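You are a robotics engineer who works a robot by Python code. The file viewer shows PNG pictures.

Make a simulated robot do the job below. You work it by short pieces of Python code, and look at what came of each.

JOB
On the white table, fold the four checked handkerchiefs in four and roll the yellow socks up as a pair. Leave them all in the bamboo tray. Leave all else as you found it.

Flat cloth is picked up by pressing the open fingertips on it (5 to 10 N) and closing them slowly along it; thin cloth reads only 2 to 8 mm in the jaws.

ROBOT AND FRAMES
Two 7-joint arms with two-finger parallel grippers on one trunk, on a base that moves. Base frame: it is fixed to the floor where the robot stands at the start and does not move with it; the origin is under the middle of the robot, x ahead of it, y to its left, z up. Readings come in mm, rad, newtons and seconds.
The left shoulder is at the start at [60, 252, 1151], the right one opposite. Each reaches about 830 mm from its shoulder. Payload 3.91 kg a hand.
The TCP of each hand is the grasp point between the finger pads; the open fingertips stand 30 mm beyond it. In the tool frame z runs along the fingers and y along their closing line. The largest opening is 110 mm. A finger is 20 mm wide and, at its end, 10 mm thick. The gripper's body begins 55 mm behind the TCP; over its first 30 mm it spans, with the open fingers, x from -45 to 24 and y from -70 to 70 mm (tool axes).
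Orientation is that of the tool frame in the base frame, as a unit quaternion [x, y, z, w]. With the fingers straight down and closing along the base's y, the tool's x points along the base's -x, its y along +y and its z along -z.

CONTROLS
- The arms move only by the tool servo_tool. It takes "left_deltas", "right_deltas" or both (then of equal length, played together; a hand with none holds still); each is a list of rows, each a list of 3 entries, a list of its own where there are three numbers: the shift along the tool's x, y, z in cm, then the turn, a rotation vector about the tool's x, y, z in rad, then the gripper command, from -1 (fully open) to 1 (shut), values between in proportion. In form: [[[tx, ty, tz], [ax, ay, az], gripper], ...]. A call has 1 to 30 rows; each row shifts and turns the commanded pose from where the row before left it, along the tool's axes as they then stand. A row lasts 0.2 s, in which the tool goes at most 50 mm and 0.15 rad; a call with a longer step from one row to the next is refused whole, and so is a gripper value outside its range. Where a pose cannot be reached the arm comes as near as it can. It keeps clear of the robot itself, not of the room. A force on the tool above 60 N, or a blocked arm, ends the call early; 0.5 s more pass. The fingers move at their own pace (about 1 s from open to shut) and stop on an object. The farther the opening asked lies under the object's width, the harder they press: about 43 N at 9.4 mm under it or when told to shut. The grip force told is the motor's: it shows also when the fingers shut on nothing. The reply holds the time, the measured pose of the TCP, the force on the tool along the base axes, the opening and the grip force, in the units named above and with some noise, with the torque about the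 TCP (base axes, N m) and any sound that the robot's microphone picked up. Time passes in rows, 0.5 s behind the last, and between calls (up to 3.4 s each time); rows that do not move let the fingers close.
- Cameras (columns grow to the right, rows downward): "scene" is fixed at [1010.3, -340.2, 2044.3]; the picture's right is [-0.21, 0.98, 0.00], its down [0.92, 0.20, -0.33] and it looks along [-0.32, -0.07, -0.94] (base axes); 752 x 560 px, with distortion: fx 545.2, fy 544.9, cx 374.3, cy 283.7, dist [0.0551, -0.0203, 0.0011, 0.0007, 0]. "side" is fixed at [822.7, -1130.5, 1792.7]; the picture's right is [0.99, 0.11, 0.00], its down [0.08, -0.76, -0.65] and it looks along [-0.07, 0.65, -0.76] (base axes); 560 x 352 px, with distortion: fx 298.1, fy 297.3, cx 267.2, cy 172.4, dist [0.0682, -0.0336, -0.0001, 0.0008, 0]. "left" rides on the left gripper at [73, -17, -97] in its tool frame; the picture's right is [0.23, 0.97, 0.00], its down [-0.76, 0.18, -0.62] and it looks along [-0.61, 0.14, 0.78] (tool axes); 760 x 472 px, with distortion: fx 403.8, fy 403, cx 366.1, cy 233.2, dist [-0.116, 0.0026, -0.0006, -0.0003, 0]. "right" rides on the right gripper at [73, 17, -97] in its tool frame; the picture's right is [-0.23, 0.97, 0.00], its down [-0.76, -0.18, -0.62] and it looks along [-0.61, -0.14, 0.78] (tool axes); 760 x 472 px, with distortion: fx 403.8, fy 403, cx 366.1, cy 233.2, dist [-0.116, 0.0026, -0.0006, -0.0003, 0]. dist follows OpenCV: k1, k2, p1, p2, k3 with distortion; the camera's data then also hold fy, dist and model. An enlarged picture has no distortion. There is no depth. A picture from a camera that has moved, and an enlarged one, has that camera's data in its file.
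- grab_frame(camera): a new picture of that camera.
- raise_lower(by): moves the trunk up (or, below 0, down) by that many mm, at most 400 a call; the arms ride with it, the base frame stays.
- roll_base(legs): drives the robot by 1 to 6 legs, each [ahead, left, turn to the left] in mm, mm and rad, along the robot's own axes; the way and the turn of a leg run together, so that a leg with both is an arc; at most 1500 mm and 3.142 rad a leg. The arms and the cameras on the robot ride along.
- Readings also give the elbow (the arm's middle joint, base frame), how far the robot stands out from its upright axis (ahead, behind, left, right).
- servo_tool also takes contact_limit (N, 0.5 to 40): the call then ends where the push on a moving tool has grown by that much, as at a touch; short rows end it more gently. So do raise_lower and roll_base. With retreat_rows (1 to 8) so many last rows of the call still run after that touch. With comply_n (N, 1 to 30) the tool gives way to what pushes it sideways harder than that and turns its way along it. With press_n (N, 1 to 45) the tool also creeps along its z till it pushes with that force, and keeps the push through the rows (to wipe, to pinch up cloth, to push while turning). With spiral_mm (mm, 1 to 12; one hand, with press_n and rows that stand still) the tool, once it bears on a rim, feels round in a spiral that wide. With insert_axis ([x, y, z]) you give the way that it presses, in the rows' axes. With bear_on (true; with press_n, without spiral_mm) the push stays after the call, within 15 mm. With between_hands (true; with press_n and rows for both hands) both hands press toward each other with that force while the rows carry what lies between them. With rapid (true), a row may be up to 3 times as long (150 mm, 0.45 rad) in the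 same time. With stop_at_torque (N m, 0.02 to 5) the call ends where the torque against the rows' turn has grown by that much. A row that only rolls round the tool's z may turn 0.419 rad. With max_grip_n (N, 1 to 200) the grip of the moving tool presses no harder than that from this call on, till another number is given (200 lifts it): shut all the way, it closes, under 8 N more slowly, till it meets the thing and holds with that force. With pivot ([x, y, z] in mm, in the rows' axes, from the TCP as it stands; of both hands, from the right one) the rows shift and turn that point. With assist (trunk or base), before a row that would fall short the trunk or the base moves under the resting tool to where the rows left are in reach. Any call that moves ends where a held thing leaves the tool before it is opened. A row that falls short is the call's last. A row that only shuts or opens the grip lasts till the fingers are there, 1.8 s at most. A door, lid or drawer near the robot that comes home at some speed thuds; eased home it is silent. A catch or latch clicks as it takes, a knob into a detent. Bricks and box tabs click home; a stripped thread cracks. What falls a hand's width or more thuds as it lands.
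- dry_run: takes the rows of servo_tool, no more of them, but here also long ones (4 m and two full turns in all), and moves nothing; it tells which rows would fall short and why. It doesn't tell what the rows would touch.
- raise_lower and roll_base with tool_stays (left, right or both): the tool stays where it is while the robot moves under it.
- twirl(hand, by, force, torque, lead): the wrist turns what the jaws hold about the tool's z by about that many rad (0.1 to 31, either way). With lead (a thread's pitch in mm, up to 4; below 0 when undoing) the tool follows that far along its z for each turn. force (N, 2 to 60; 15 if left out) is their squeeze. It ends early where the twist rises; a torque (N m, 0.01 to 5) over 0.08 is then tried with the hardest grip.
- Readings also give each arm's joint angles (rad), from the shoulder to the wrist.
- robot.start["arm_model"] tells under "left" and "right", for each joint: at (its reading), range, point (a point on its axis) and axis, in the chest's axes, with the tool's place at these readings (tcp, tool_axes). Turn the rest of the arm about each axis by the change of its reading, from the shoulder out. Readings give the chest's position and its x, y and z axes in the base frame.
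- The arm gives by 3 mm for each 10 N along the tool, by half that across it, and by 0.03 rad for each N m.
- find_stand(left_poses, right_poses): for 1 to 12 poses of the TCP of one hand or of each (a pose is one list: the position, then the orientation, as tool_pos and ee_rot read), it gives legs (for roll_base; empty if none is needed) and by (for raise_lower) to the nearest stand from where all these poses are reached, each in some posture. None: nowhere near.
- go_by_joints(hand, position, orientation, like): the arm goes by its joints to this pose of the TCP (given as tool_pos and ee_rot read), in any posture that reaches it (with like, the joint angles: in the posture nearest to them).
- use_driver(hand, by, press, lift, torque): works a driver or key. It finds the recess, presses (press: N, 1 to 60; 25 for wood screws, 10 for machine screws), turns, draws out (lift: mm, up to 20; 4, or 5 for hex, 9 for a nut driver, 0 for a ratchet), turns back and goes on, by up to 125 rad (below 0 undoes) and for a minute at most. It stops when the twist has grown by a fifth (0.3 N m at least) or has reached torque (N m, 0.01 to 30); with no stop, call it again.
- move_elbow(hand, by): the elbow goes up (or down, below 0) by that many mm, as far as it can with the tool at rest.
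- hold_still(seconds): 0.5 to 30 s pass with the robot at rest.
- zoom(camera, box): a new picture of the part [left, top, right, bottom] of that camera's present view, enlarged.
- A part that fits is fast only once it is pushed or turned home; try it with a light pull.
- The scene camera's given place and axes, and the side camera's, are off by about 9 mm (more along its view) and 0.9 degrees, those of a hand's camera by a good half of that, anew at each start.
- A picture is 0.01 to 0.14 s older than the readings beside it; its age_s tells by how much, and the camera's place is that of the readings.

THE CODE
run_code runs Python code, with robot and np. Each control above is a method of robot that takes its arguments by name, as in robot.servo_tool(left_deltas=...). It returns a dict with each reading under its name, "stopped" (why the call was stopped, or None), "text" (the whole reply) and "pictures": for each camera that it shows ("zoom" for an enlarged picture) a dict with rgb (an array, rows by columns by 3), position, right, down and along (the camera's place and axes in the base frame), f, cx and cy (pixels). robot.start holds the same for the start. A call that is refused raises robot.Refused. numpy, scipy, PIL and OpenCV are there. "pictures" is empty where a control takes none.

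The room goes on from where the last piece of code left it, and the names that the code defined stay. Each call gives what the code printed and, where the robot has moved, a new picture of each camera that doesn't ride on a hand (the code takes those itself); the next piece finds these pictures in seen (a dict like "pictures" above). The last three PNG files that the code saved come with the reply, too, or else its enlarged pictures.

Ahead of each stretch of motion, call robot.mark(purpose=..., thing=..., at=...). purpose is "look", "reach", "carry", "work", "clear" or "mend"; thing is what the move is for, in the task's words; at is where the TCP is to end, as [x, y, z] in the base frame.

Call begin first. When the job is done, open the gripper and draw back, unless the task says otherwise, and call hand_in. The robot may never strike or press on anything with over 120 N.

Request:
begin()

```text
The code runs in /workdir/runs/start0.
time_s: 0.0
left_tool_pos: [367.0, -18.8, 1264.0]
left_ee_rot: [-0.003, 1.0, 0.0, -0.001]
left_contact_force: [0.0, 0.0, 0.0]
left_torque: [0.0, 0.0, 0.0]
left_grip_width: 109.9
left_grip_force: 0.1
left_joint angles: [2.651, 0.143, -1.388, 1.501, 2.206, -1.845, 1.517]
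left_elbow: [325.2, 269.9, 1354.1]
right_tool_pos: [325.9, -365.1, 1256.6]
right_ee_rot: [0.0, 1.0, -0.002, -0.002]
right_contact_force: [0.0, 0.0, 0.0]
right_torque: [0.0, 0.0, 0.0]
right_grip_width: 109.9
right_grip_force: 0.0
right_joint angles: [0.562, 2.248, 0.421, 1.932, -0.733, 1.752, -2.592]
right_elbow: [62.0, -504.0, 1371.0]
trunk travel left (down, up): [-413.0, 101.0]
robot x, y, heading: [-1.1, 2.5, -0.003]
stands out: [420.0, 280.0, 330.0, 580.0]
chest position: [42.4, 0.1, 1159.5]
chest axes: [[0.9032, 0.0, -0.4293], [0.0, 1.0, 0.0], [0.4293, 0.0, 0.9032]]
at 0 s; pictures: scene, side
```

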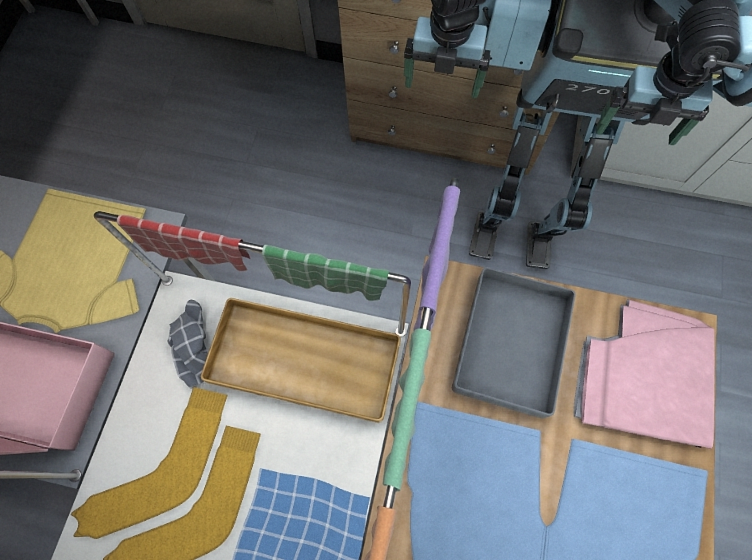

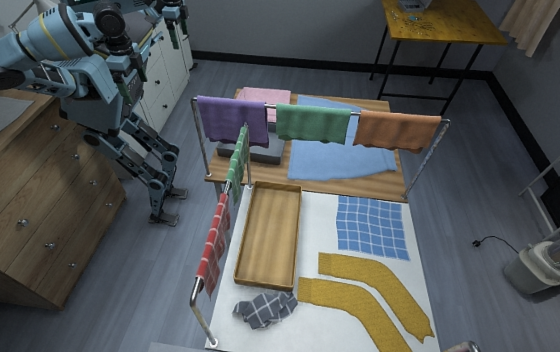

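```python
from PIL import Image
import cv2
print(robot.start.keys())
print(robot.start['text'] if 'text' in robot.start else None)
print(robot.start['arm_model'])
def sv(p,name,scale=1):
    im=Image.fromarray(p['rgb'] if isinstance(p,dict) else p)
    if scale!=1: im=im.resize((int(im.width*scale),int(im.height*scale)),Image.LANCZOS)
    im.save(name)
z=robot.zoom(camera='scene',box=[40,180,460,560]); print(z['text']); sv(z['pictures']['zoom'],'a.png')
z2=robot.zoom(camera='side',box=[170,80,470,352]); sv(z2['pictures']['zoom'],'b.png')
for k,v in z['pictures']['zoom'].items():
    if k!='rgb': print(k,v)
print(z['pictures']['zoom']['rgb'].shape)
```

```text
dict_keys(['stopped', 'text', 'time_s', 'left_tool_pos', 'left_ee_rot', 'left_contact_force', 'left_torque', 'left_grip_width', 'left_grip_force', 'left_joint angles', 'left_elbow', 'right_tool_pos', 'right_ee_rot', 'right_contact_force', 'right_torque', 'right_grip_width', 'right_grip_force', 'right_joint angles', 'right_elbow', 'trunk travel left (down, up)', 'robot x, y, heading', 'stands out', 'chest position', 'chest axes', 'pictures', 'arm_model'])
time_s: 0.0
left_tool_pos: [367.0, -18.8, 1264.0]
left_ee_rot: [-0.003, 1.0, 0.0, -0.001]
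left_contact_force: [0.0, 0.0, 0.0]
left_torque: [0.0, 0.0, 0.0]
left_grip_width: 109.9
left_grip_force: 0.1
left_joint angles: [2.651, 0.143, -1.388, 1.501, 2.206, -1.845, 1.517]
left_elbow: [325.2, 269.9, 1354.1]
right_tool_pos: [325.9, -365.1, 1256.6]
right_ee_rot: [0.0, 1.0, -0.002, -0.002]
right_contact_force: [0.0, 0.0, 0.0]
right_torque: [0.0, 0.0, 0.0]
right_grip_width: 109.9
right_grip_force: 0.0
right_joint angles: [0.562, 2.248, 0.421, 1.932, -0.733, 1.752, -2.592]
right_elbow: [62.0, -504.0, 1371.0]
trunk travel left (down, up): [-413.0, 101.0]
robot x, y, heading: [-1.1, 2.5, -0.003]
stands out: [420.0, 280.0, 330.0, 580.0]
chest position: [42.4, 0.1, 1159.5]
chest axes: [[0.9032, 0.0, -0.4293], [0.0, 1.0, 0.0], [0.4293, 0.0, 0.9032]]
{'left': {'at': [2.65116, 0.14259, -1.38719, 1.50116, 2.20662, -1.84464, 1.51669], 'range': [[-1.15192, 2.96706], [-0.40143, 2.56563], [-2.56563, 2.56563], [0.03491, 2.51327], [-2.86234, 2.86234], [-2.00713, 2.00713], [-3.00197, 3.00197]], 'point': [[20.0, 182.0, 0.0], [20.0, 252.0, 0.0], [66.5, 266.2, 87.2], [172.3, 270.1, 296.9], [180.3, 181.9, 349.1], [167.2, -18.8, 405.3], [190.8, -18.8, 355.7]], 'axis': [[0.0, -1.0, 0.0], [-0.8821, 0.0, 0.471], [-0.4662, -0.1421, -0.8732], [0.8795, -0.1807, -0.4402], [0.0626, 0.961, -0.2695], [-0.9019, -0.0612, -0.4277], [-0.4285, -0.0001, 0.9036]], 'slides': [False, False, False, False, False, False, False], 'tcp': [248.6, -18.8, 233.7], 'tool_axes': [[-0.9035, -0.007, -0.4285], [-0.0064, 1.0, -0.0029], [0.4285, 0.0001, -0.9036]]}, 'right': {'at': [0.56235, 2.24764, 0.41993, 1.9326, -0.73321, 1.75249, -2.59129], 'range': [[-1.15192, 2.96706], [-0.40143, 2.56563], [-2.56563, 2.56563], [0.03491, 2.51327], [-2.86234, 2.86234], [-2.00713, 2.00713], [-3.00197, 3.00197]], 'point': [[20.0, -182.0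, 0.0], [20.0, -252.0, 0.0], [-13.3, -329.8, 52.9], [-73.0, -503.8, 199.0], [-8.9, -472.3, 272.9], [133.6, -364.8, 381.4], [157.0, -365.0, 331.6]], 'axis': [[0.0, -1.0, 0.0], [-0.846, 0.0, -0.5331], [-0.3339, -0.7796, 0.5299], [-0.7244, 0.5719, 0.385], [0.6823, 0.5148, 0.5191], [-0.4722, 0.8524, -0.2247], [0.4257, -0.0027, -0.9049]], 'slides': [False, False, False, False, False, False, False], 'tcp': [214.5, -365.3, 209.5], 'tool_axes': [[-0.9049, 0.0001, -0.4257], [0.0013, 1.0, -0.0024], [0.4257, -0.0027, -0.9049]]}}
1.49 times; it has an f, cx and cy of its own
position [1010.3 -340.2 2044.3]
right [-0.2134  0.977   0.    ]
down [ 0.9218  0.2013 -0.3313]
along [-0.3237 -0.0707 -0.9435]
f 813.7
cx 557.4
cy 154.4
age_s 0.05
(561, 752, 3)
at 0 s; pictures: a.png, b.png
```

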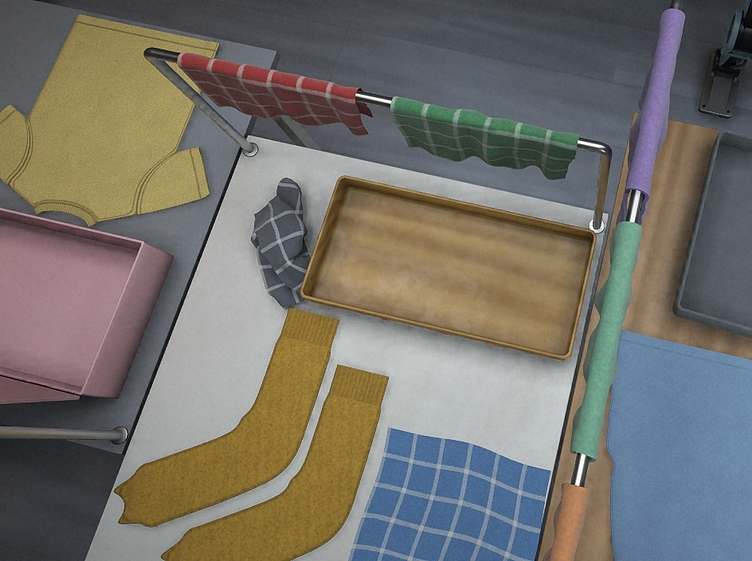

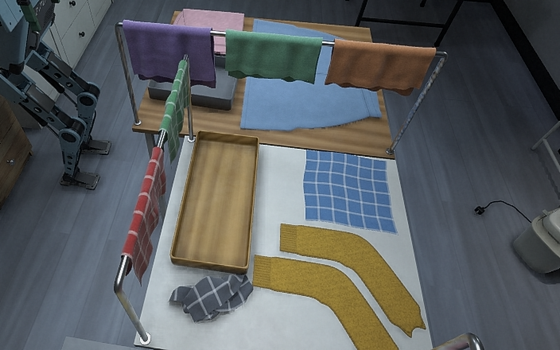

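```python
for c in ['scene','side']:
    for k,v in robot.start['pictures'][c].items():
        if k!='rgb': print(c,k,v)
P0={c:robot.grab_frame(camera=c)['pictures'][c] for c in ['scene','side']}
sv(P0['scene'],'a.png',2); sv(P0['side'],'b.png',3)
```

```text
scene position [1010.3 -340.2 2044.3]
scene right [-0.2134  0.977   0.    ]
scene down [ 0.9218  0.2013 -0.3313]
scene along [-0.3237 -0.0707 -0.9435]
scene f 545.2
scene cx 374.3
scene cy 283.7
scene fy 544.9
scene dist [ 0.0551 -0.0203  0.0011  0.0007  0.    ]
scene model radial
scene age_s 0.05
side position [  822.7 -1130.5  1792.7]
side right [0.994  0.1094 0.    ]
side down [ 0.0832 -0.7559 -0.6494]
side along [-0.0711  0.6455 -0.7604]
side f 298.1
side cx 267.2
side cy 172.4
side fy 297.3
side dist [ 0.0682 -0.0336 -0.0001  0.0008  0.    ]
side model radial
side age_s 0.035
at 0 s; pictures: a.png, b.png
```

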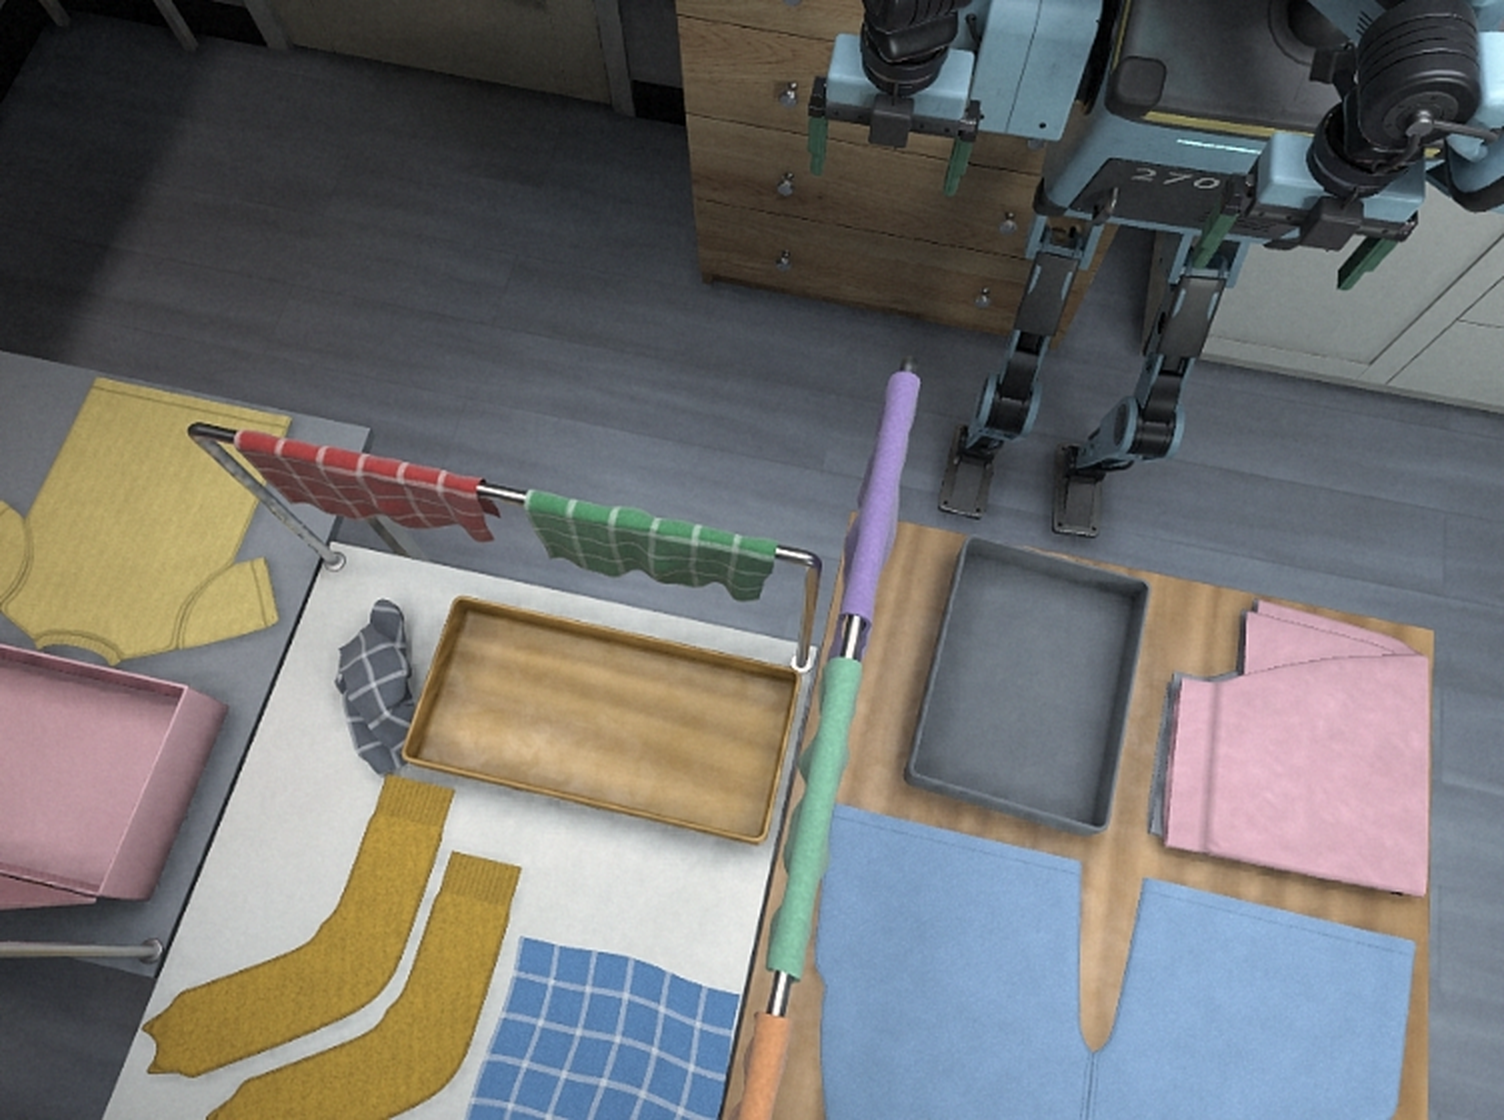

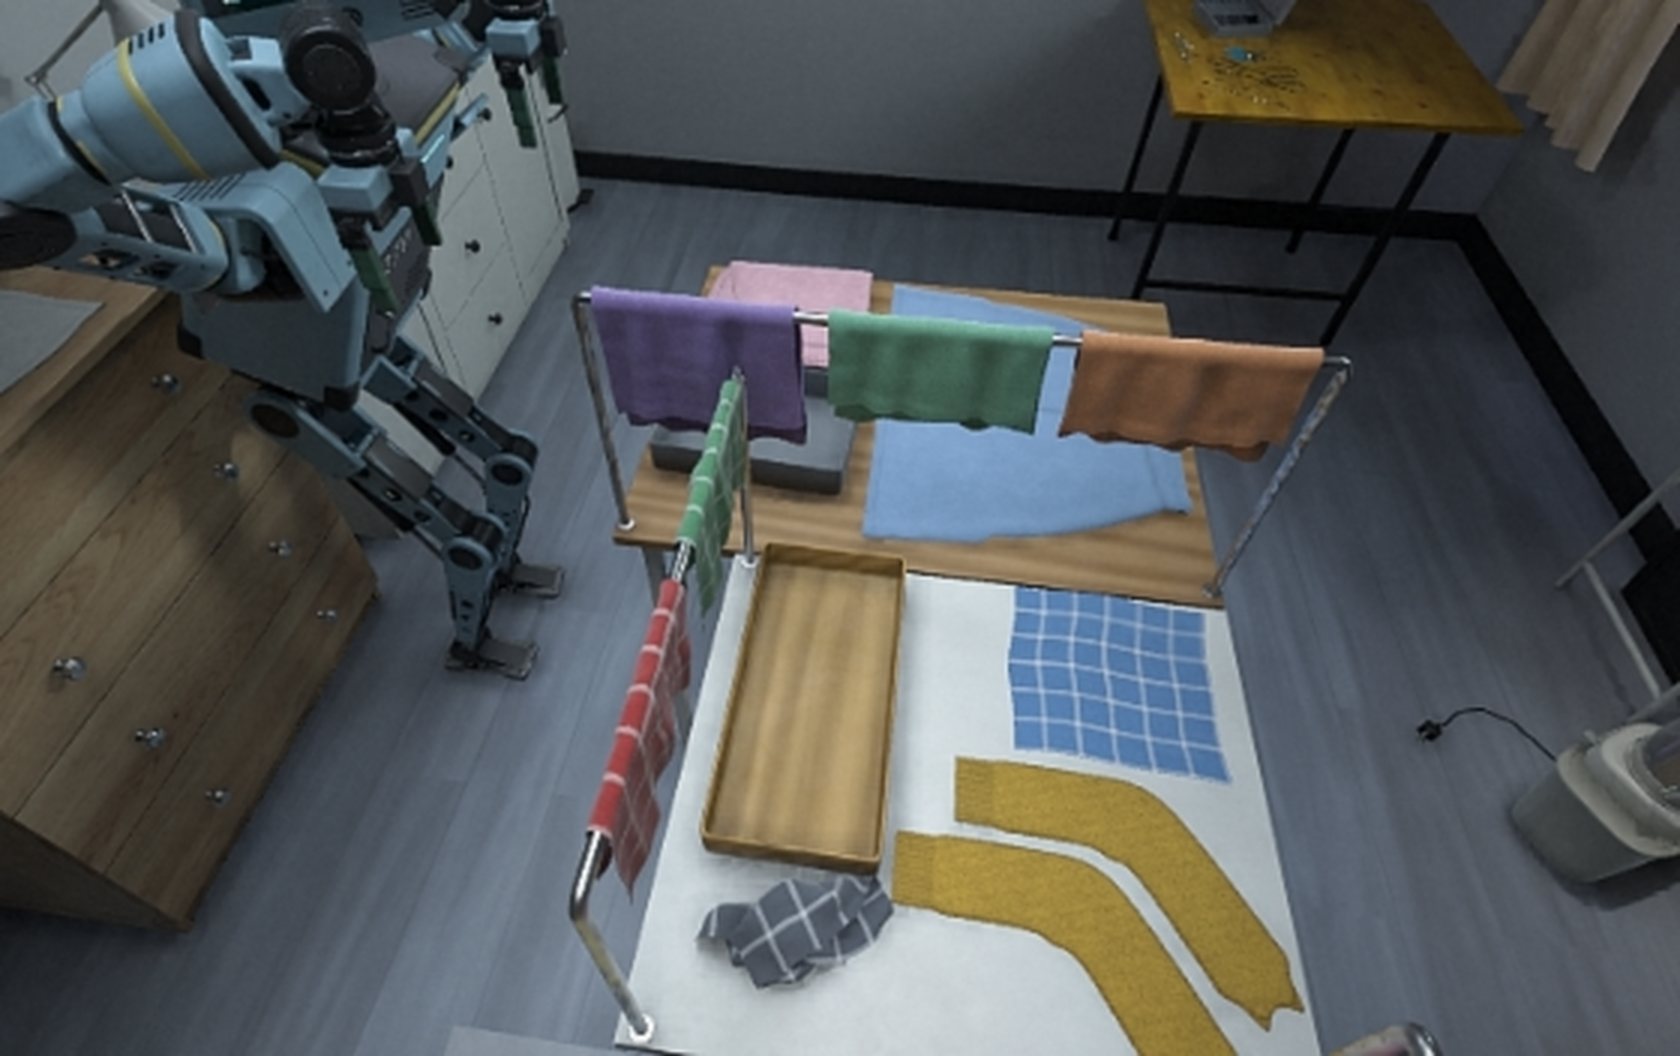

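```python
from scipy.spatial.transform import Rotation as Rot
def ray(p,uv):
    uv=np.array(uv,float).reshape(-1,1,2)
    K=np.array([[p['f'],0,p['cx']],[0,p.get('fy',p['f']),p['cy']],[0,0,1]])
    d=np.array(p.get('dist',np.zeros(5)),float)
    n=cv2.undistortPoints(uv,K,d).reshape(-1,2)
    R=np.array([p['right'],p['down'],p['along']],float)
    v=np.c_[n,np.ones(len(n))]@R
    return np.array(p['position'],float), v/np.linalg.norm(v,axis=1,keepdims=True)
def onz(p,uv,z):
    o,v=ray(p,uv); t=(z-o[2])/v[:,2]; r=o+v*t[:,None]
    return r[0] if np.ndim(uv)==1 else r
def proj(p,X):
    X=np.array(X,float).reshape(-1,3)
    R=np.array([p['right'],p['down'],p['along']],float)
    c=(X-np.array(p['position']))@R.T
    K=np.array([[p['f'],0,p['cx']],[0,p.get('fy',p['f']),p['cy']],[0,0,1]])
    d=np.array(p.get('dist',np.zeros(5)),float)
    uv,_=cv2.projectPoints(c,np.zeros(3),np.zeros(3),K,d)
    return uv.reshape(-1,2)
def tri(*obs):
    A=np.zeros((3,3));b=np.zeros(3);rs=[]
    for p,uv in obs:
        o,v=ray(p,uv);v=v[0];M=np.eye(3)-np.outer(v,v);A+=M;b+=M@o;rs.append((o,M))
    X=np.linalg.solve(A,b)
    return X,[round(float(np.linalg.norm(M@(X-o))),1) for o,M in rs]
np.set_printoptions(precision=1,suppress=True,linewidth=160)
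pts={'postR':((335,560),(642,1027)),'postL':((803,662),(748,563)),'tray1':((460,598),(703,842)),'tray2':((405,760),(878,868)),'tray3':((765,843),(905,560)),'tray4':((800,675),(767,546)),
'cuffA1':((385,776),(893,902)),'cuffA2':((454,789),(897,833)),'cuffB1':((453,852),(955,820)),'cuffB2':((521,867),(956,758)),'blue1':((522,938),(1014,748)),'blue2':((739,995),(1015,588)),
'railR':((197,432),(578,905)),'railL':((815,560),(738,373)),'redR':((237,438),(597,830)),'redL':((480,487),(670,583)),'greenR':((527,498),(688,540)),'greenL':((775,549),(732,382)),
'tabR':((332,542),(616,1043)),'towelrail0':((908,362),(580,298)),'purpleEnd':((856,615),(797,315)),'green2a':((846,660),(830,317)),'green2b':((787,975),(1052,338))}
for k,(a,b) in pts.items():
    X,e=tri((P0['scene'],(np.array(a)+.5)/2-.5),(P0['side'],(np.array(b)+.5)/3-.5)); print(k,X,e)
```

```text
postR [ 652.2 -944.9  752. ] [14.5, 14.5]
postL [ 663.7 -345.9  753.8] [8.2, 8.2]
tray1 [ 680.  -766.7  785.7] [10.3, 10.3]
tray2 [ 878.1 -770.6  777. ] [11.5, 11.5]
tray3 [ 887.9 -346.2  794.4] [6.7, 6.7]
tray4 [ 692.3 -346.1  798.2] [7.4, 7.4]
cuffA1 [ 898.  -796.2  750.6] [11.8, 11.8]
cuffA2 [ 897.6 -715.6  743.6] [9.3, 9.3]
cuffB1 [ 965.6 -693.6  746.8] [9.9, 9.9]
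cuffB2 [ 966.4 -613.5  744.7] [8.8, 8.8]
blue1 [1039.2 -590.6  742.8] [9.1, 9.1]
blue2 [1048.5 -340.8  745.4] [5.9, 5.9]
railR [ 655.  -941.4 1118. ] [15.0, 15.0]
railL [ 667.7 -352.6 1120.5] [5.3, 5.3]
redR [ 658.7 -893.6 1134.2] [15.1, 15.1]
redL [ 660.9 -664.1 1131.9] [11.6, 11.6]
greenR [ 667.  -617.3 1138.7] [9.5, 9.5]
greenL [ 669.4 -388.9 1137.5] [7.1, 7.1]
tabR [ 628.2 -960.1  745.3] [14.5, 14.5]
towelrail0 [ 481.8 -307.1 1173.8] [5.4, 5.4]
purpleEnd [ 729.5 -309.1 1174.5] [3.9, 3.9]
green2a [ 768.  -310.  1175.1] [5.2, 5.2]
green2b [1013.9 -308.2 1165.4] [5.1, 5.1]
at 0 s; pictures: none, as the robot has not moved
```

```python
for c in ['left','right']:
    P0[c]=robot.grab_frame(camera=c)['pictures'][c]
    print({k:v for k,v in P0[c].items() if k!='rgb'})
sv(P0['left'],'a.png',2); sv(P0['right'],'b.png',2)
def ortho(p,z,x0,x1,y0,y1,res=1.0):
    # picture with x up->down? rows: x increasing downward, cols: y increasing right (like scene camera)
    xs=np.arange(x0,x1,res); ys=np.arange(y0,y1,res)
    X,Y=np.meshgrid(xs,ys,indexing='ij')
    W=np.c_[X.ravel(),Y.ravel(),np.full(X.size,z)]
    R=np.array([p['right'],p['down'],p['along']],float)
    c=(W-np.array(p['position']))@R.T
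    xn=c[:,0]/c[:,2]; yn=c[:,1]/c[:,2]
    d=np.array(p.get('dist',np.zeros(5)),float); r2=xn**2+yn**2
    k=1+d[0]*r2+d[1]*r2**2
    xd=xn*k+2*d[2]*xn*yn+d[3]*(r2+2*xn**2); yd=yn*k+d[2]*(r2+2*yn**2)+2*d[3]*xn*yn
    u=p['f']*xd+p['cx']; v=p.get('fy',p['f'])*yd+p['cy']
    bad=(c[:,2]<=1)|(r2>2.2); u[bad]=-99; v[bad]=-99
    return cv2.remap(p['rgb'],u.reshape(X.shape).astype(np.float32),v.reshape(X.shape).astype(np.float32),cv2.INTER_CUBIC)
def grid(im,x0,y0,res,step,col=(255,0,0),alpha=0.35):
    im=im.copy(); ov=im.copy(); H,W=im.shape[:2]
    for x in np.arange(np.ceil(x0/step)*step,x0+H*res,step):
        r=int(round((x-x0)/res)); cv2.line(ov,(0,r),(W,r),col,1)
    for y in np.arange(np.ceil(y0/step)*step,y0+W*res,step):
        c=int(round((y-y0)/res)); cv2.line(ov,(c,0),(c,H),col,1)
    im=cv2.addWeighted(ov,alpha,im,1-alpha,0)
    for x in np.arange(np.ceil(x0/step)*step,x0+H*res,step):
        r=int(round((x-x0)/res)); cv2.putText(im,str(int(x)),(2,r-2),0,0.4,(255,255,0),1)
    for y in np.arange(np.ceil(y0/step)*step,y0+W*res,step):
        c=int(round((y-y0)/res)); cv2.putText(im,str(int(y)),(c+2,12),0,0.4,(255,255,0),1)
    return im
im=ortho(P0['side'],0,-800,3000,-1500,2500,4); sv(grid(im,-800,-1500,4,250),'c.png')
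```

```text
{'position': array([ 294.5,  -37.4, 1360.7]), 'right': array([-0.2,  1. ,  0. ]), 'down': array([0.8, 0.2, 0.6]), 'along': array([ 0.6,  0.1, -0.8]), 'f': 403.8, 'cx': 366.1, 'cy': 233.2, 'fy': 403.0, 'dist': array([-0.1,  0. , -0. , -0. ,  0. ]), 'model': 'radial', 'age_s': 0.052}
{'position': array([ 252.7, -348. , 1354.1]), 'right': array([ 0.2,  1. , -0. ]), 'down': array([ 0.8, -0.2,  0.6]), 'along': array([ 0.6, -0.1, -0.8]), 'f': 403.8, 'cx': 366.1, 'cy': 233.2, 'fy': 403.0, 'dist': array([-0.1,  0. , -0. , -0. ,  0. ]), 'model': 'radial', 'age_s': 0.046}
at 0 s; pictures: a.png, b.png, c.png
```

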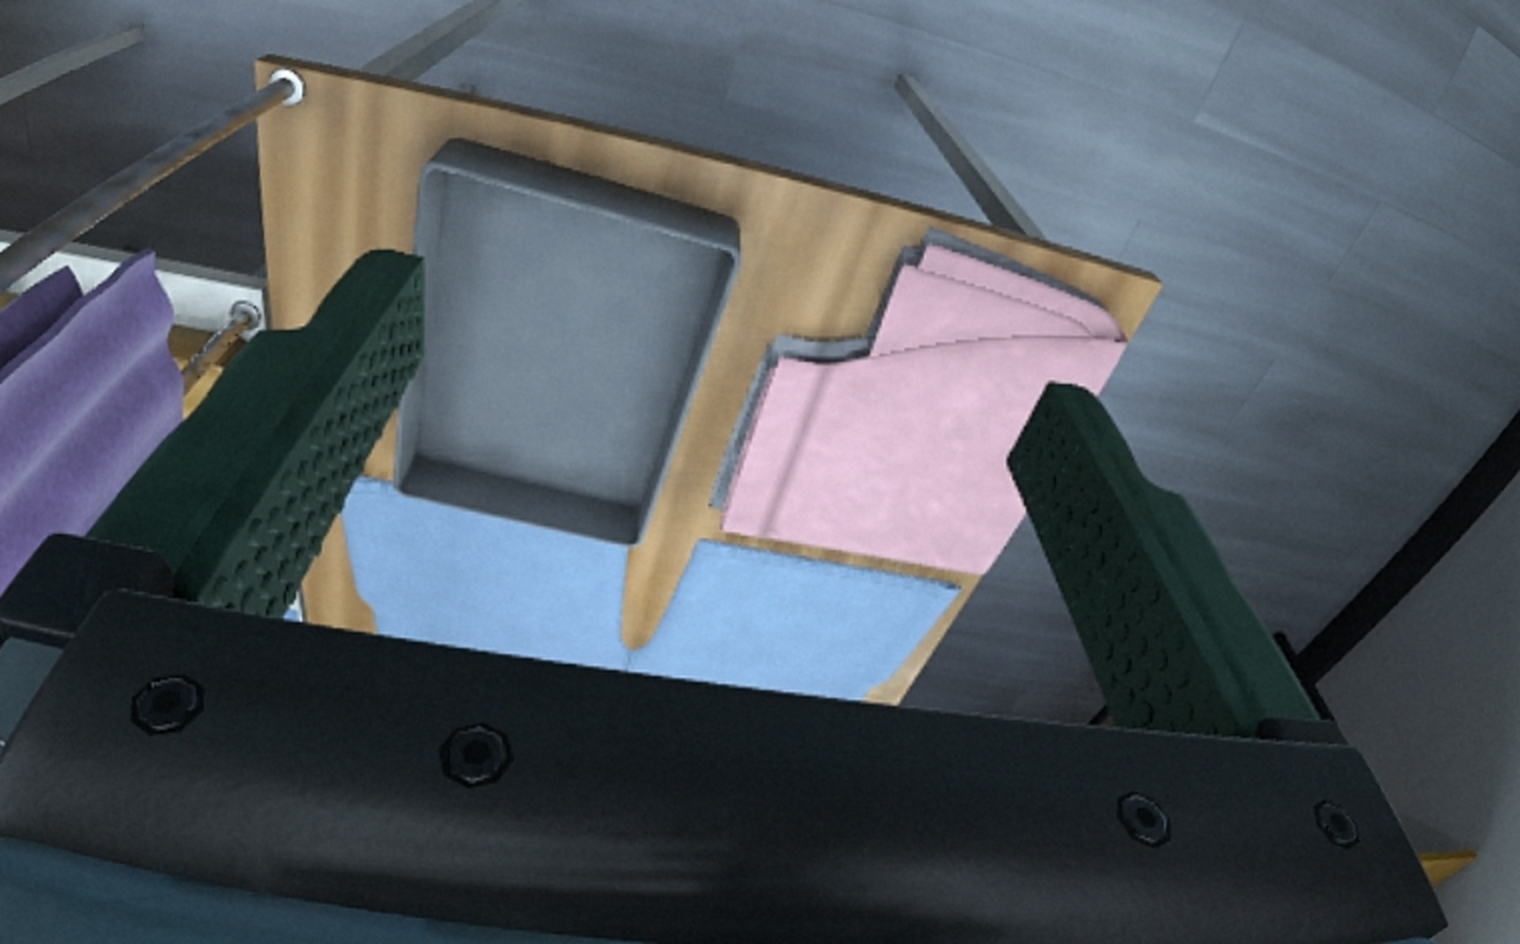

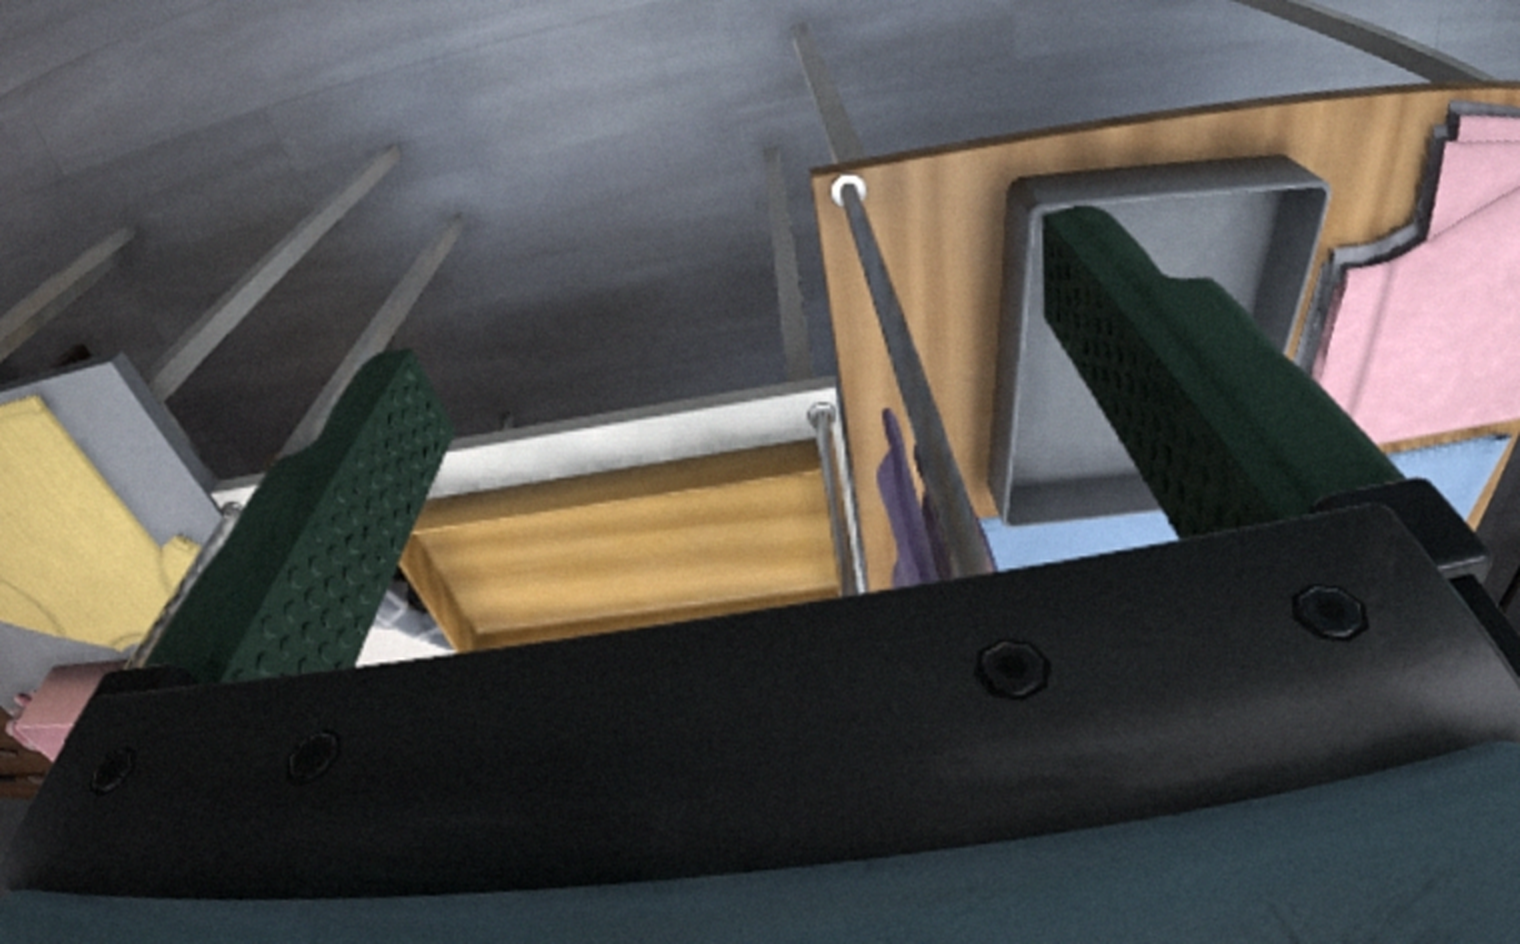

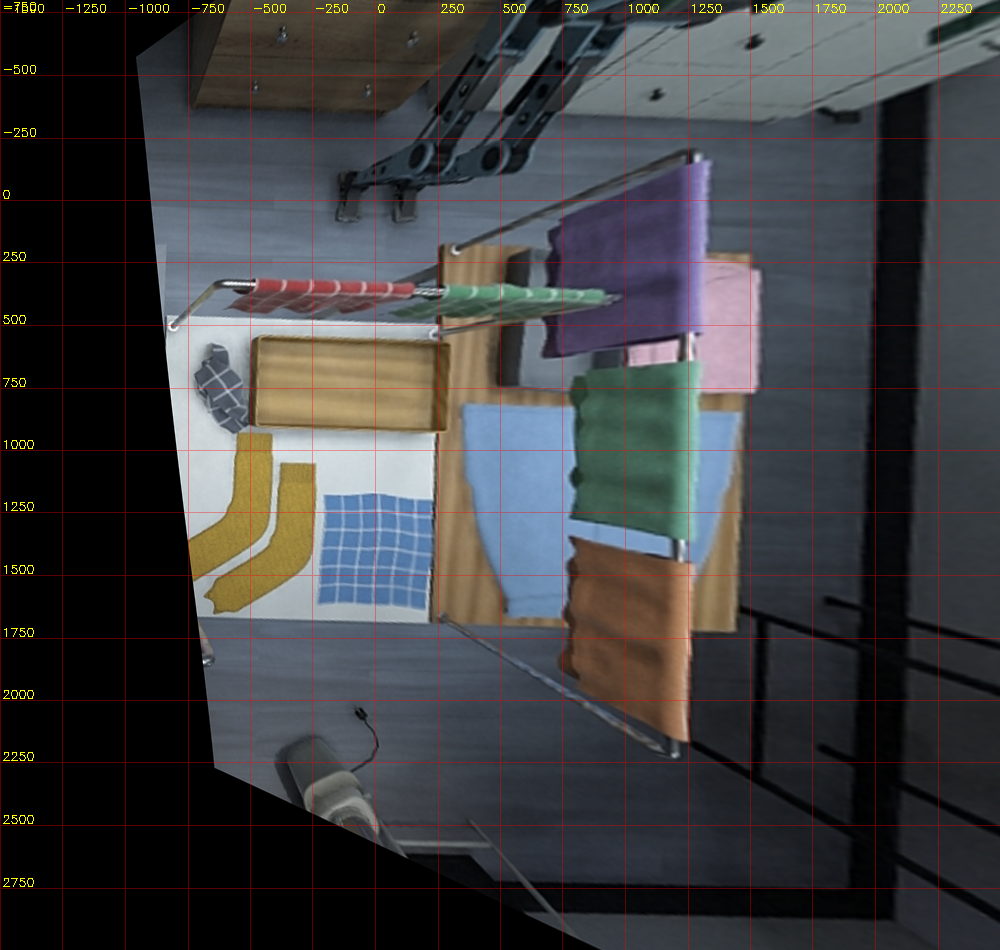

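```python
np.set_printoptions(precision=2,suppress=True,linewidth=160)
r=robot.dry_run(left_deltas=[[[-20,15,40],[0,0,0],-1]])
print(r['text']); print({k:v for k,v in r.items() if k not in('text','pictures')})
r=robot.dry_run(left_deltas=[[[-45,15,48],[0,0,0],-1]])
print(r['text'])
for x in [600,650,700,750,800]:
    r=robot.find_stand(left_poses=[[x,125,780,0,1,0,0]],right_poses=[[x,-125,780,0,1,0,0]]); print(x,r['text'])
z=robot.zoom(camera='scene',box=[90,190,290,330]); sv(z['pictures']['zoom'],'a.png',1.5)
z=robot.zoom(camera='side',box=[170,115,330,315]); sv(z['pictures']['zoom'],'b.png',2)
z=robot.zoom(camera='side',box=[0,0,280,240]); sv(z['pictures']['zoom'],'c.png',2)
```

```text
every row is in reach
{'stopped': None, 'every row is in reach': ''}
left hand would fall short: row 1 (row 1: the arm is stretched; short by 202.0 mm and 0.0 rad; no clear posture reaches the last pose from here; it does with the base 200.0 mm ahead and 0.0 to the left; with assist the robot looks for a place from which the rows are in reach)
600 legs: [[75.0, 0.0, 0.0]]
by: 0.0
650 legs: [[150.0, 0.0, 0.0]]
by: 0.0
700 legs: [[150.0, 0.0, 0.0]]
by: -100.0
750 legs: [[225.0, 0.0, 0.0]]
by: 0.0
800 legs: [[300.0, 0.0, 0.0]]
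by: 0.0
at 0 s; pictures: scene, side, a.png, b.png, c.png
```

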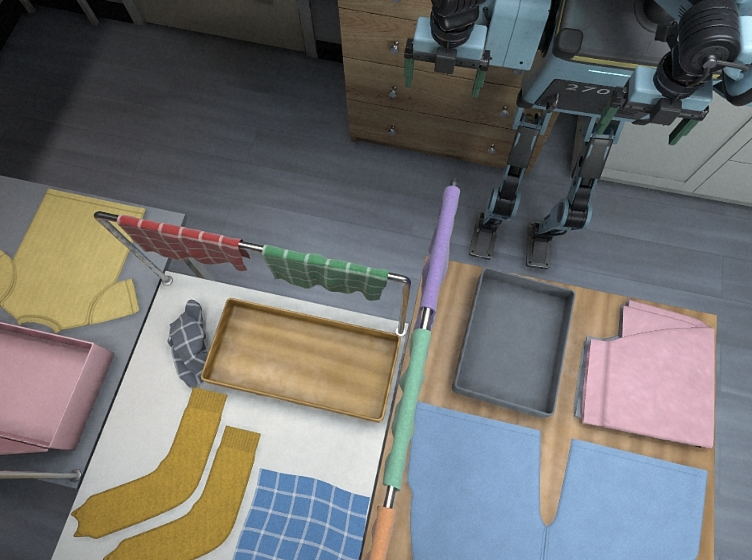

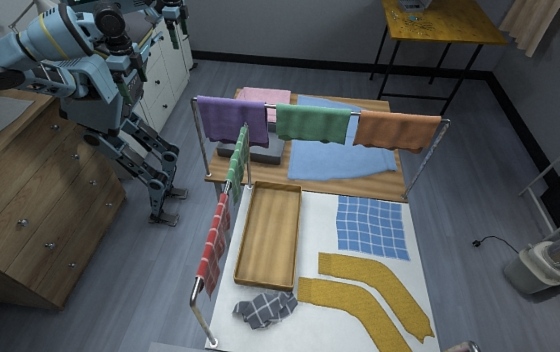

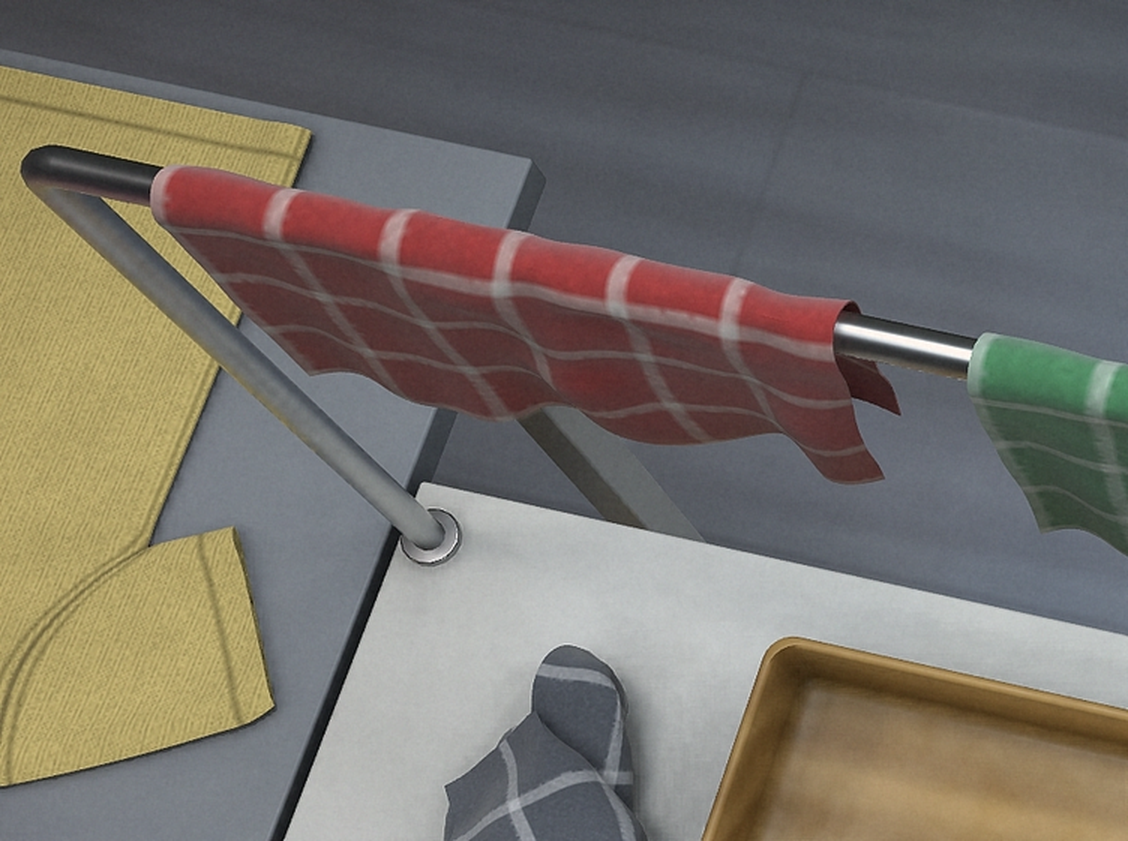

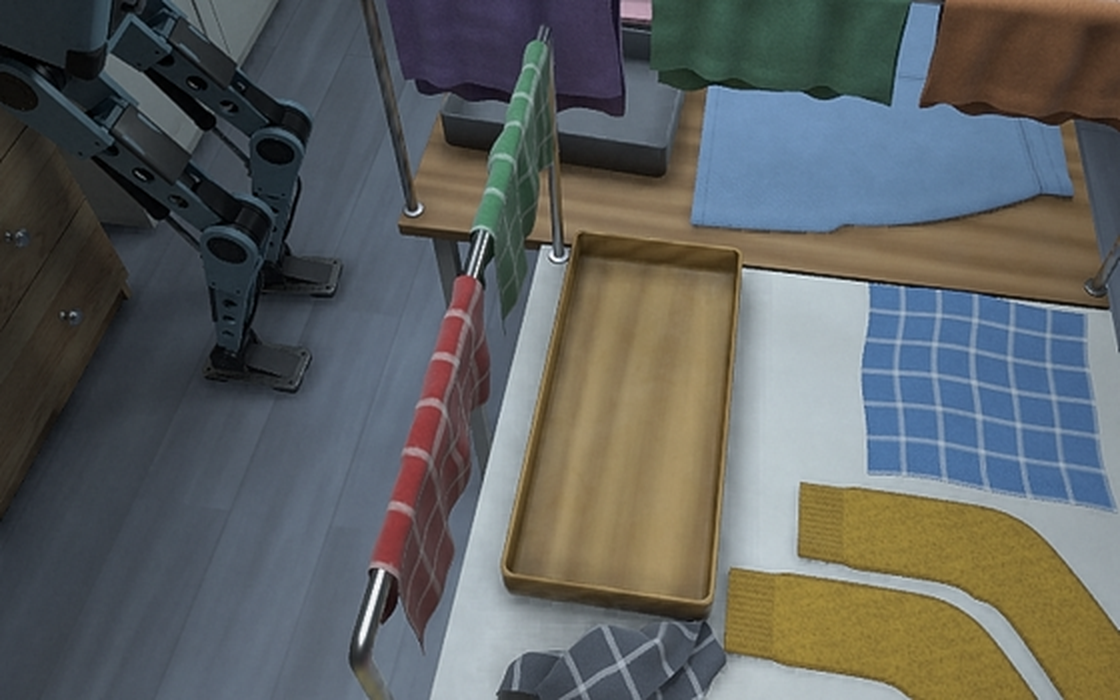

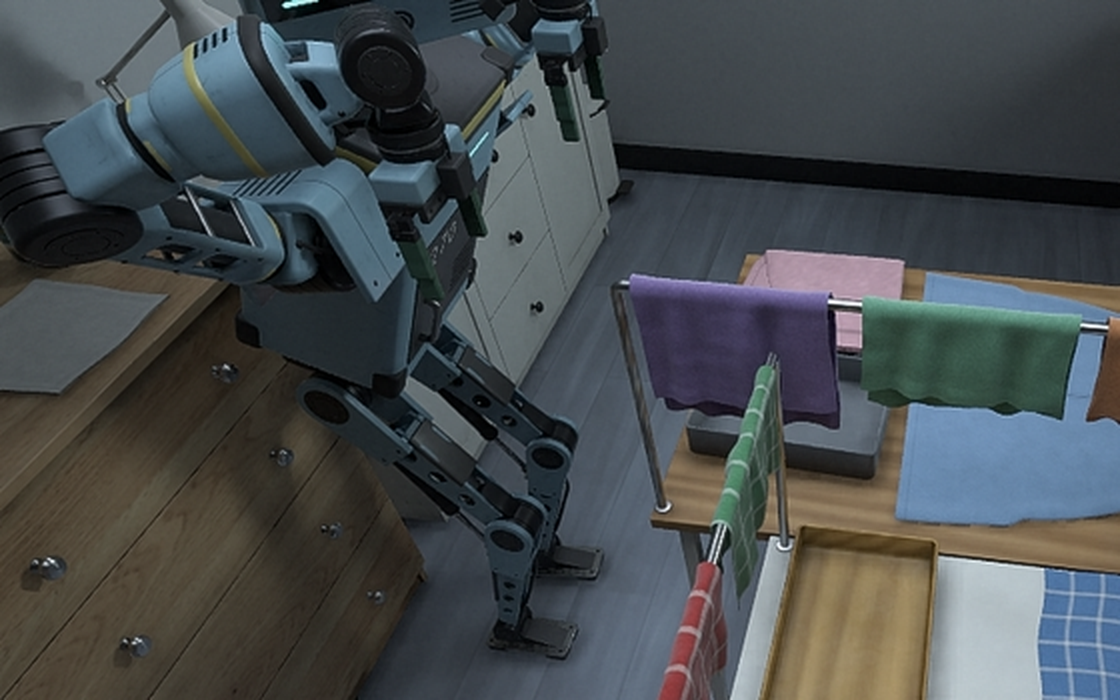

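```python
pts={'pelvisR':((1045,205),(350,398)),'kneeR':((1000,398),(465,555)),'toeR':((960,515),(535,660)),'chestcornerR':((1055,130),(328,305)),'tipR1':((818,172),(385,310)),'tipR2':((950,192),(428,243))}
for k,(a,b) in pts.items():
    X,e=tri((P0['scene'],(np.array(a)+.5)/2-.5),(P0['side'],(np.array(b)+.5)/3-.5)); print(k,X,e)
# hip: side ray at y=-130
o,v=ray(P0['side'],(np.array([275,410])+.5)/3-.5); print('hip',o+v[0]*((-150-o[1])/v[0,1]))
Lp=np.array(robot.start['left_tool_pos']);Lq=np.array(robot.start['left_ee_rot'])
RL=Rot.from_quat(Lq)
def dr(P,Rt):
    d=RL.inv().apply(np.array(P)-Lp)/10; rv=(RL.inv()*Rt).as_rotvec()
    return robot.dry_run(left_deltas=[[list(d),list(rv),-1]])['text']
Rdown=Rot.from_quat([0,1,0,0])
for x in [580,620,660,700,740,780]:
    print(x,dr([x,200,775],Rdown))
```

```text
pelvisR [  14.86 -158.96  841.82] [5.6, 5.6]
kneeR [  48.82 -114.19  394.72] [6.6, 6.6]
toeR [ 91.75 -99.39 -14.47] [8.6, 8.6]
chestcornerR [  80.39 -192.01 1044.53] [5.2, 5.2]
tipR1 [ 328.24 -423.28 1223.84] [11.5, 11.5]
tipR2 [ 325.63 -301.9  1224.1 ] [11.0, 11.0]
hip [-135.55 -150.    796.16]
580 every row is in reach
620 every row is in reach
660 every row is in reach
700 left hand would fall short: row 1 (row 1: the arm is stretched; short by 37.0 mm and 0.0 rad; the last pose is in reach with the trunk moved by -100.0 mm; with assist the robot looks for a place from which the rows are in reach)
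740 left hand would fall short: row 1 (row 1: the arm is stretched; short by 92.0 mm and 0.0 rad; the last pose is in reach with the trunk moved by -200.0 mm; with assist the robot looks for a place from which the rows are in reach)
780 left hand would fall short: row 1 (row 1: the arm is stretched; short by 146.0 mm and 0.0 rad; no clear posture reaches the last pose from here; it does with the base 100.0 mm ahead and 0.0 to the left and the trunk moved by -150.0; with assist the robot looks for a place from which the rows are in reach)
at 0 s; pictures: scene, side
```

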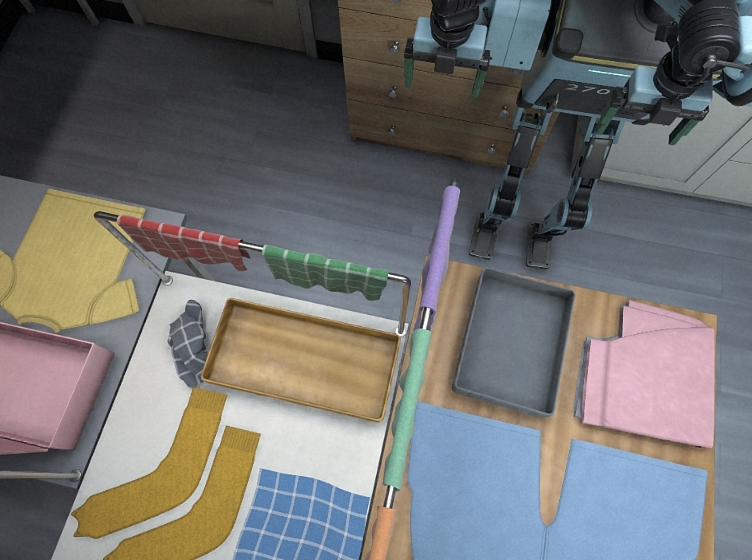

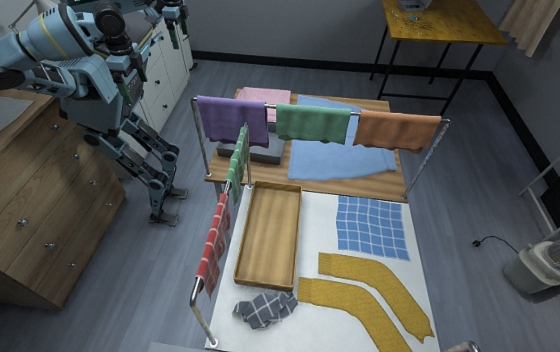

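```python
from scipy.optimize import least_squares
AM=robot.start['arm_model']
def rodr(a,t):
    K=np.array([[0,-a[2],a[1]],[a[2],0,-a[0]],[-a[1],a[0],0]]); return np.eye(3)+np.sin(t)*K+(1-np.cos(t))*K@K
_AM={}
for h in AM:
    m=AM[h]; ax=np.array(m['axis']); ax/=np.linalg.norm(ax,axis=1,keepdims=True)
    _AM[h]=(np.array(m['at']),np.array(m['point']),ax,np.array(m['tcp']),Rot.from_matrix(np.array(m['tool_axes']).T).as_matrix(),np.array(m['range']))
def fk(h,q):
    at,pt,ax,tcp,TA,rg=_AM[h]
    R=np.eye(3);t=np.zeros(3);P=[];A=[]
    for i in range(7):
        P.append(R@pt[i]+t);A.append(R@ax[i])
        Ri=rodr(ax[i],q[i]-at[i]); ti=pt[i]-Ri@pt[i]
        t=R@ti+t; R=R@Ri
    return R@tcp+t,R@TA,np.array(P),np.array(A)
CH0=(np.array(robot.start['chest position']),np.array(robot.start['chest axes']).T)
def fkw(h,q,CH):
    p,R,P,A=fk(h,q); return CH[1]@p+CH[0],CH[1]@R,P@CH[1].T+CH[0]
for h in ['left','right']:
    p,R,P=fkw(h,robot.start[h+'_joint angles'],CH0); print(p,P[3],P[5],P[1]); print(fk(h,np.zeros(7))[:3])
def ik(h,p,R,CH,q0,elbow=None,we=0.02):
    rg=_AM[h][5]
    def f(q):
        pp,RR,P=fkw(h,q,CH)
        e=[(pp-p),200*Rot.from_matrix(R.T@RR).as_rotvec()]
        if elbow is not None: e.append(we*(P[3]-elbow))
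        else: e.append(1.0*(q-q0))
        return np.concatenate(e)
    s=least_squares(f,np.clip(q0,rg[:,0]+.031,rg[:,1]-.031),bounds=(rg[:,0]+.03,rg[:,1]-.03))
    return s.x,np.linalg.norm(s.fun[:6])
def allik(h,p,R,CH,n=40,seed=0):
    rng=np.random.default_rng(seed); rg=_AM[h][5]; out=[]
    for i in range(n):
        q0=rng.uniform(rg[:,0],rg[:,1]); q,e=ik(h,p,R,CH,q0)
        if e<1.5: out.append((q,fkw(h,q,CH)[2][3]))
    return out
for nm,R in [('close y',Rdown.as_matrix()),('close x cam inward',(Rot.from_euler('z',np.pi/2)*Rdown).as_matrix()),('close x cam outward',(Rot.from_euler('z',-np.pi/2)*Rdown).as_matrix())]:
    print(nm,R[:,0])
    for q,e in sorted(allik('left',np.array([400,115,775.]),R,CH0,20),key=lambda s:s[1][2]): print('  ',q,e)
```

```text
[ 367.65  -18.43 1263.69] [ 325.52  270.33 1353.63] [ 367.75  -18.56 1453.62] [  60.46  252.1  1150.91]
(array([  19.97,  251.96, -829.91]), array([[-1.,  0.,  0.],
       [ 0.,  1.,  0.],
       [-0.,  0., -1.]]), array([[  20.  ,  182.  ,    0.  ],
       [  20.  ,  252.  ,    0.  ],
       [  20.05,  252.01,  -99.84],
       [  50.06,  251.96, -332.82],
       [  20.06,  251.97, -431.15],
       [  20.  ,  251.9 , -639.98],
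       [  20.02,  251.98, -694.91]]))
[ 326.25 -364.98 1256.94] [  61.95 -503.6  1370.69] [ 326.76 -364.53 1446.94] [  60.46 -251.9  1150.91]
(array([  20.09, -251.84, -829.99]), array([[-1., -0.,  0.],
       [-0.,  1.,  0.],
       [-0.,  0., -1.]]), array([[  20.  , -182.  ,    0.  ],
       [  20.  , -252.  ,    0.  ],
       [  20.02, -252.  ,  -99.8 ],
       [  49.98, -251.96, -332.8 ],
       [  20.04, -251.99, -431.11],
       [  19.98, -251.95, -640.  ],
       [  20.03, -251.91, -695.03]]))
close y [-1.  0.  0.]
   [ 0.87  0.33 -0.78  1.94  0.58 -1.98  0.93] [212.71 339.8  866.64]
   [ 0.87  0.33 -0.78  1.94  0.58 -1.98  0.93] [212.77 339.82 866.68]
   [ 1.02  0.45 -0.97  1.94  0.75 -1.86  1.09] [243.96 373.   899.13]
   [ 1.19  0.52 -1.18  1.94  0.89 -1.73  1.22] [273.09 394.88 936.25]
   [ 1.21  0.53 -1.21  1.94  0.91 -1.71  1.24] [277.24 397.23 942.05]
   [ 1.3   0.56 -1.32  1.94 -2.18  1.64 -1.85] [290.66 403.58 961.86]
   [ 1.48  0.58 -1.53  1.94 -2.08  1.5  -1.77] [ 314.67  409.31 1001.45]
   [ 1.92  0.49 -2.06  1.94 -1.87  1.11 -1.6 ] [ 363.76  385.83 1108.42]
   [ 1.94  0.48 -2.09  1.94 -1.86  1.09 -1.59] [ 365.69  383.07 1113.99]
   [ 2.28  0.19 -2.54  1.94  1.51 -0.63  1.66] [ 385.59  296.71 1213.99]
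close x cam inward [-0. -1. -0.]
   [ 0.87  0.33 -0.78  1.94 -2.57  1.98 -0.64] [212.57 339.68 866.53]
   [ 0.87  0.33 -0.78  1.94 -2.57  1.98 -0.64] [212.62 339.71 866.57]
   [ 1.    0.43 -0.95  1.94 -2.41  1.88 -0.5 ] [239.58 369.03 894.16]
   [ 1.33  0.56 -1.35  1.94 -2.16  1.62 -0.27] [294.1  404.91 967.23]
   [ 1.54  0.58 -1.6   1.94  1.09 -1.45  2.97] [ 322.57  409.44 1015.92]
   [ 1.75  0.55 -1.85  1.94 -1.95  1.27 -0.09] [ 346.51  402.05 1065.04]
   [ 1.82  0.53 -1.93  1.94 -1.92  1.21 -0.06] [ 353.61  396.91 1081.81]
close x cam outward [-0.  1.  0.]
   [ 0.87  0.33 -0.78  1.94 -2.57  1.98  2.5 ] [212.69 339.63 866.58]
   [ 0.87  0.33 -0.78  1.94  0.58 -1.98 -0.64] [212.76 339.8  866.67]
   [ 0.87  0.33 -0.78  1.94  0.58 -1.98 -0.64] [212.82 339.82 866.71]
   [ 1.17  0.52 -1.17  1.94  0.88 -1.74 -0.36] [271.23 393.66 933.61]
   [ 1.54  0.58 -1.61  1.94 -2.05  1.45  2.97] [ 322.68  409.32 1016.  ]
at 0 s; pictures: none, as the robot has not moved
```

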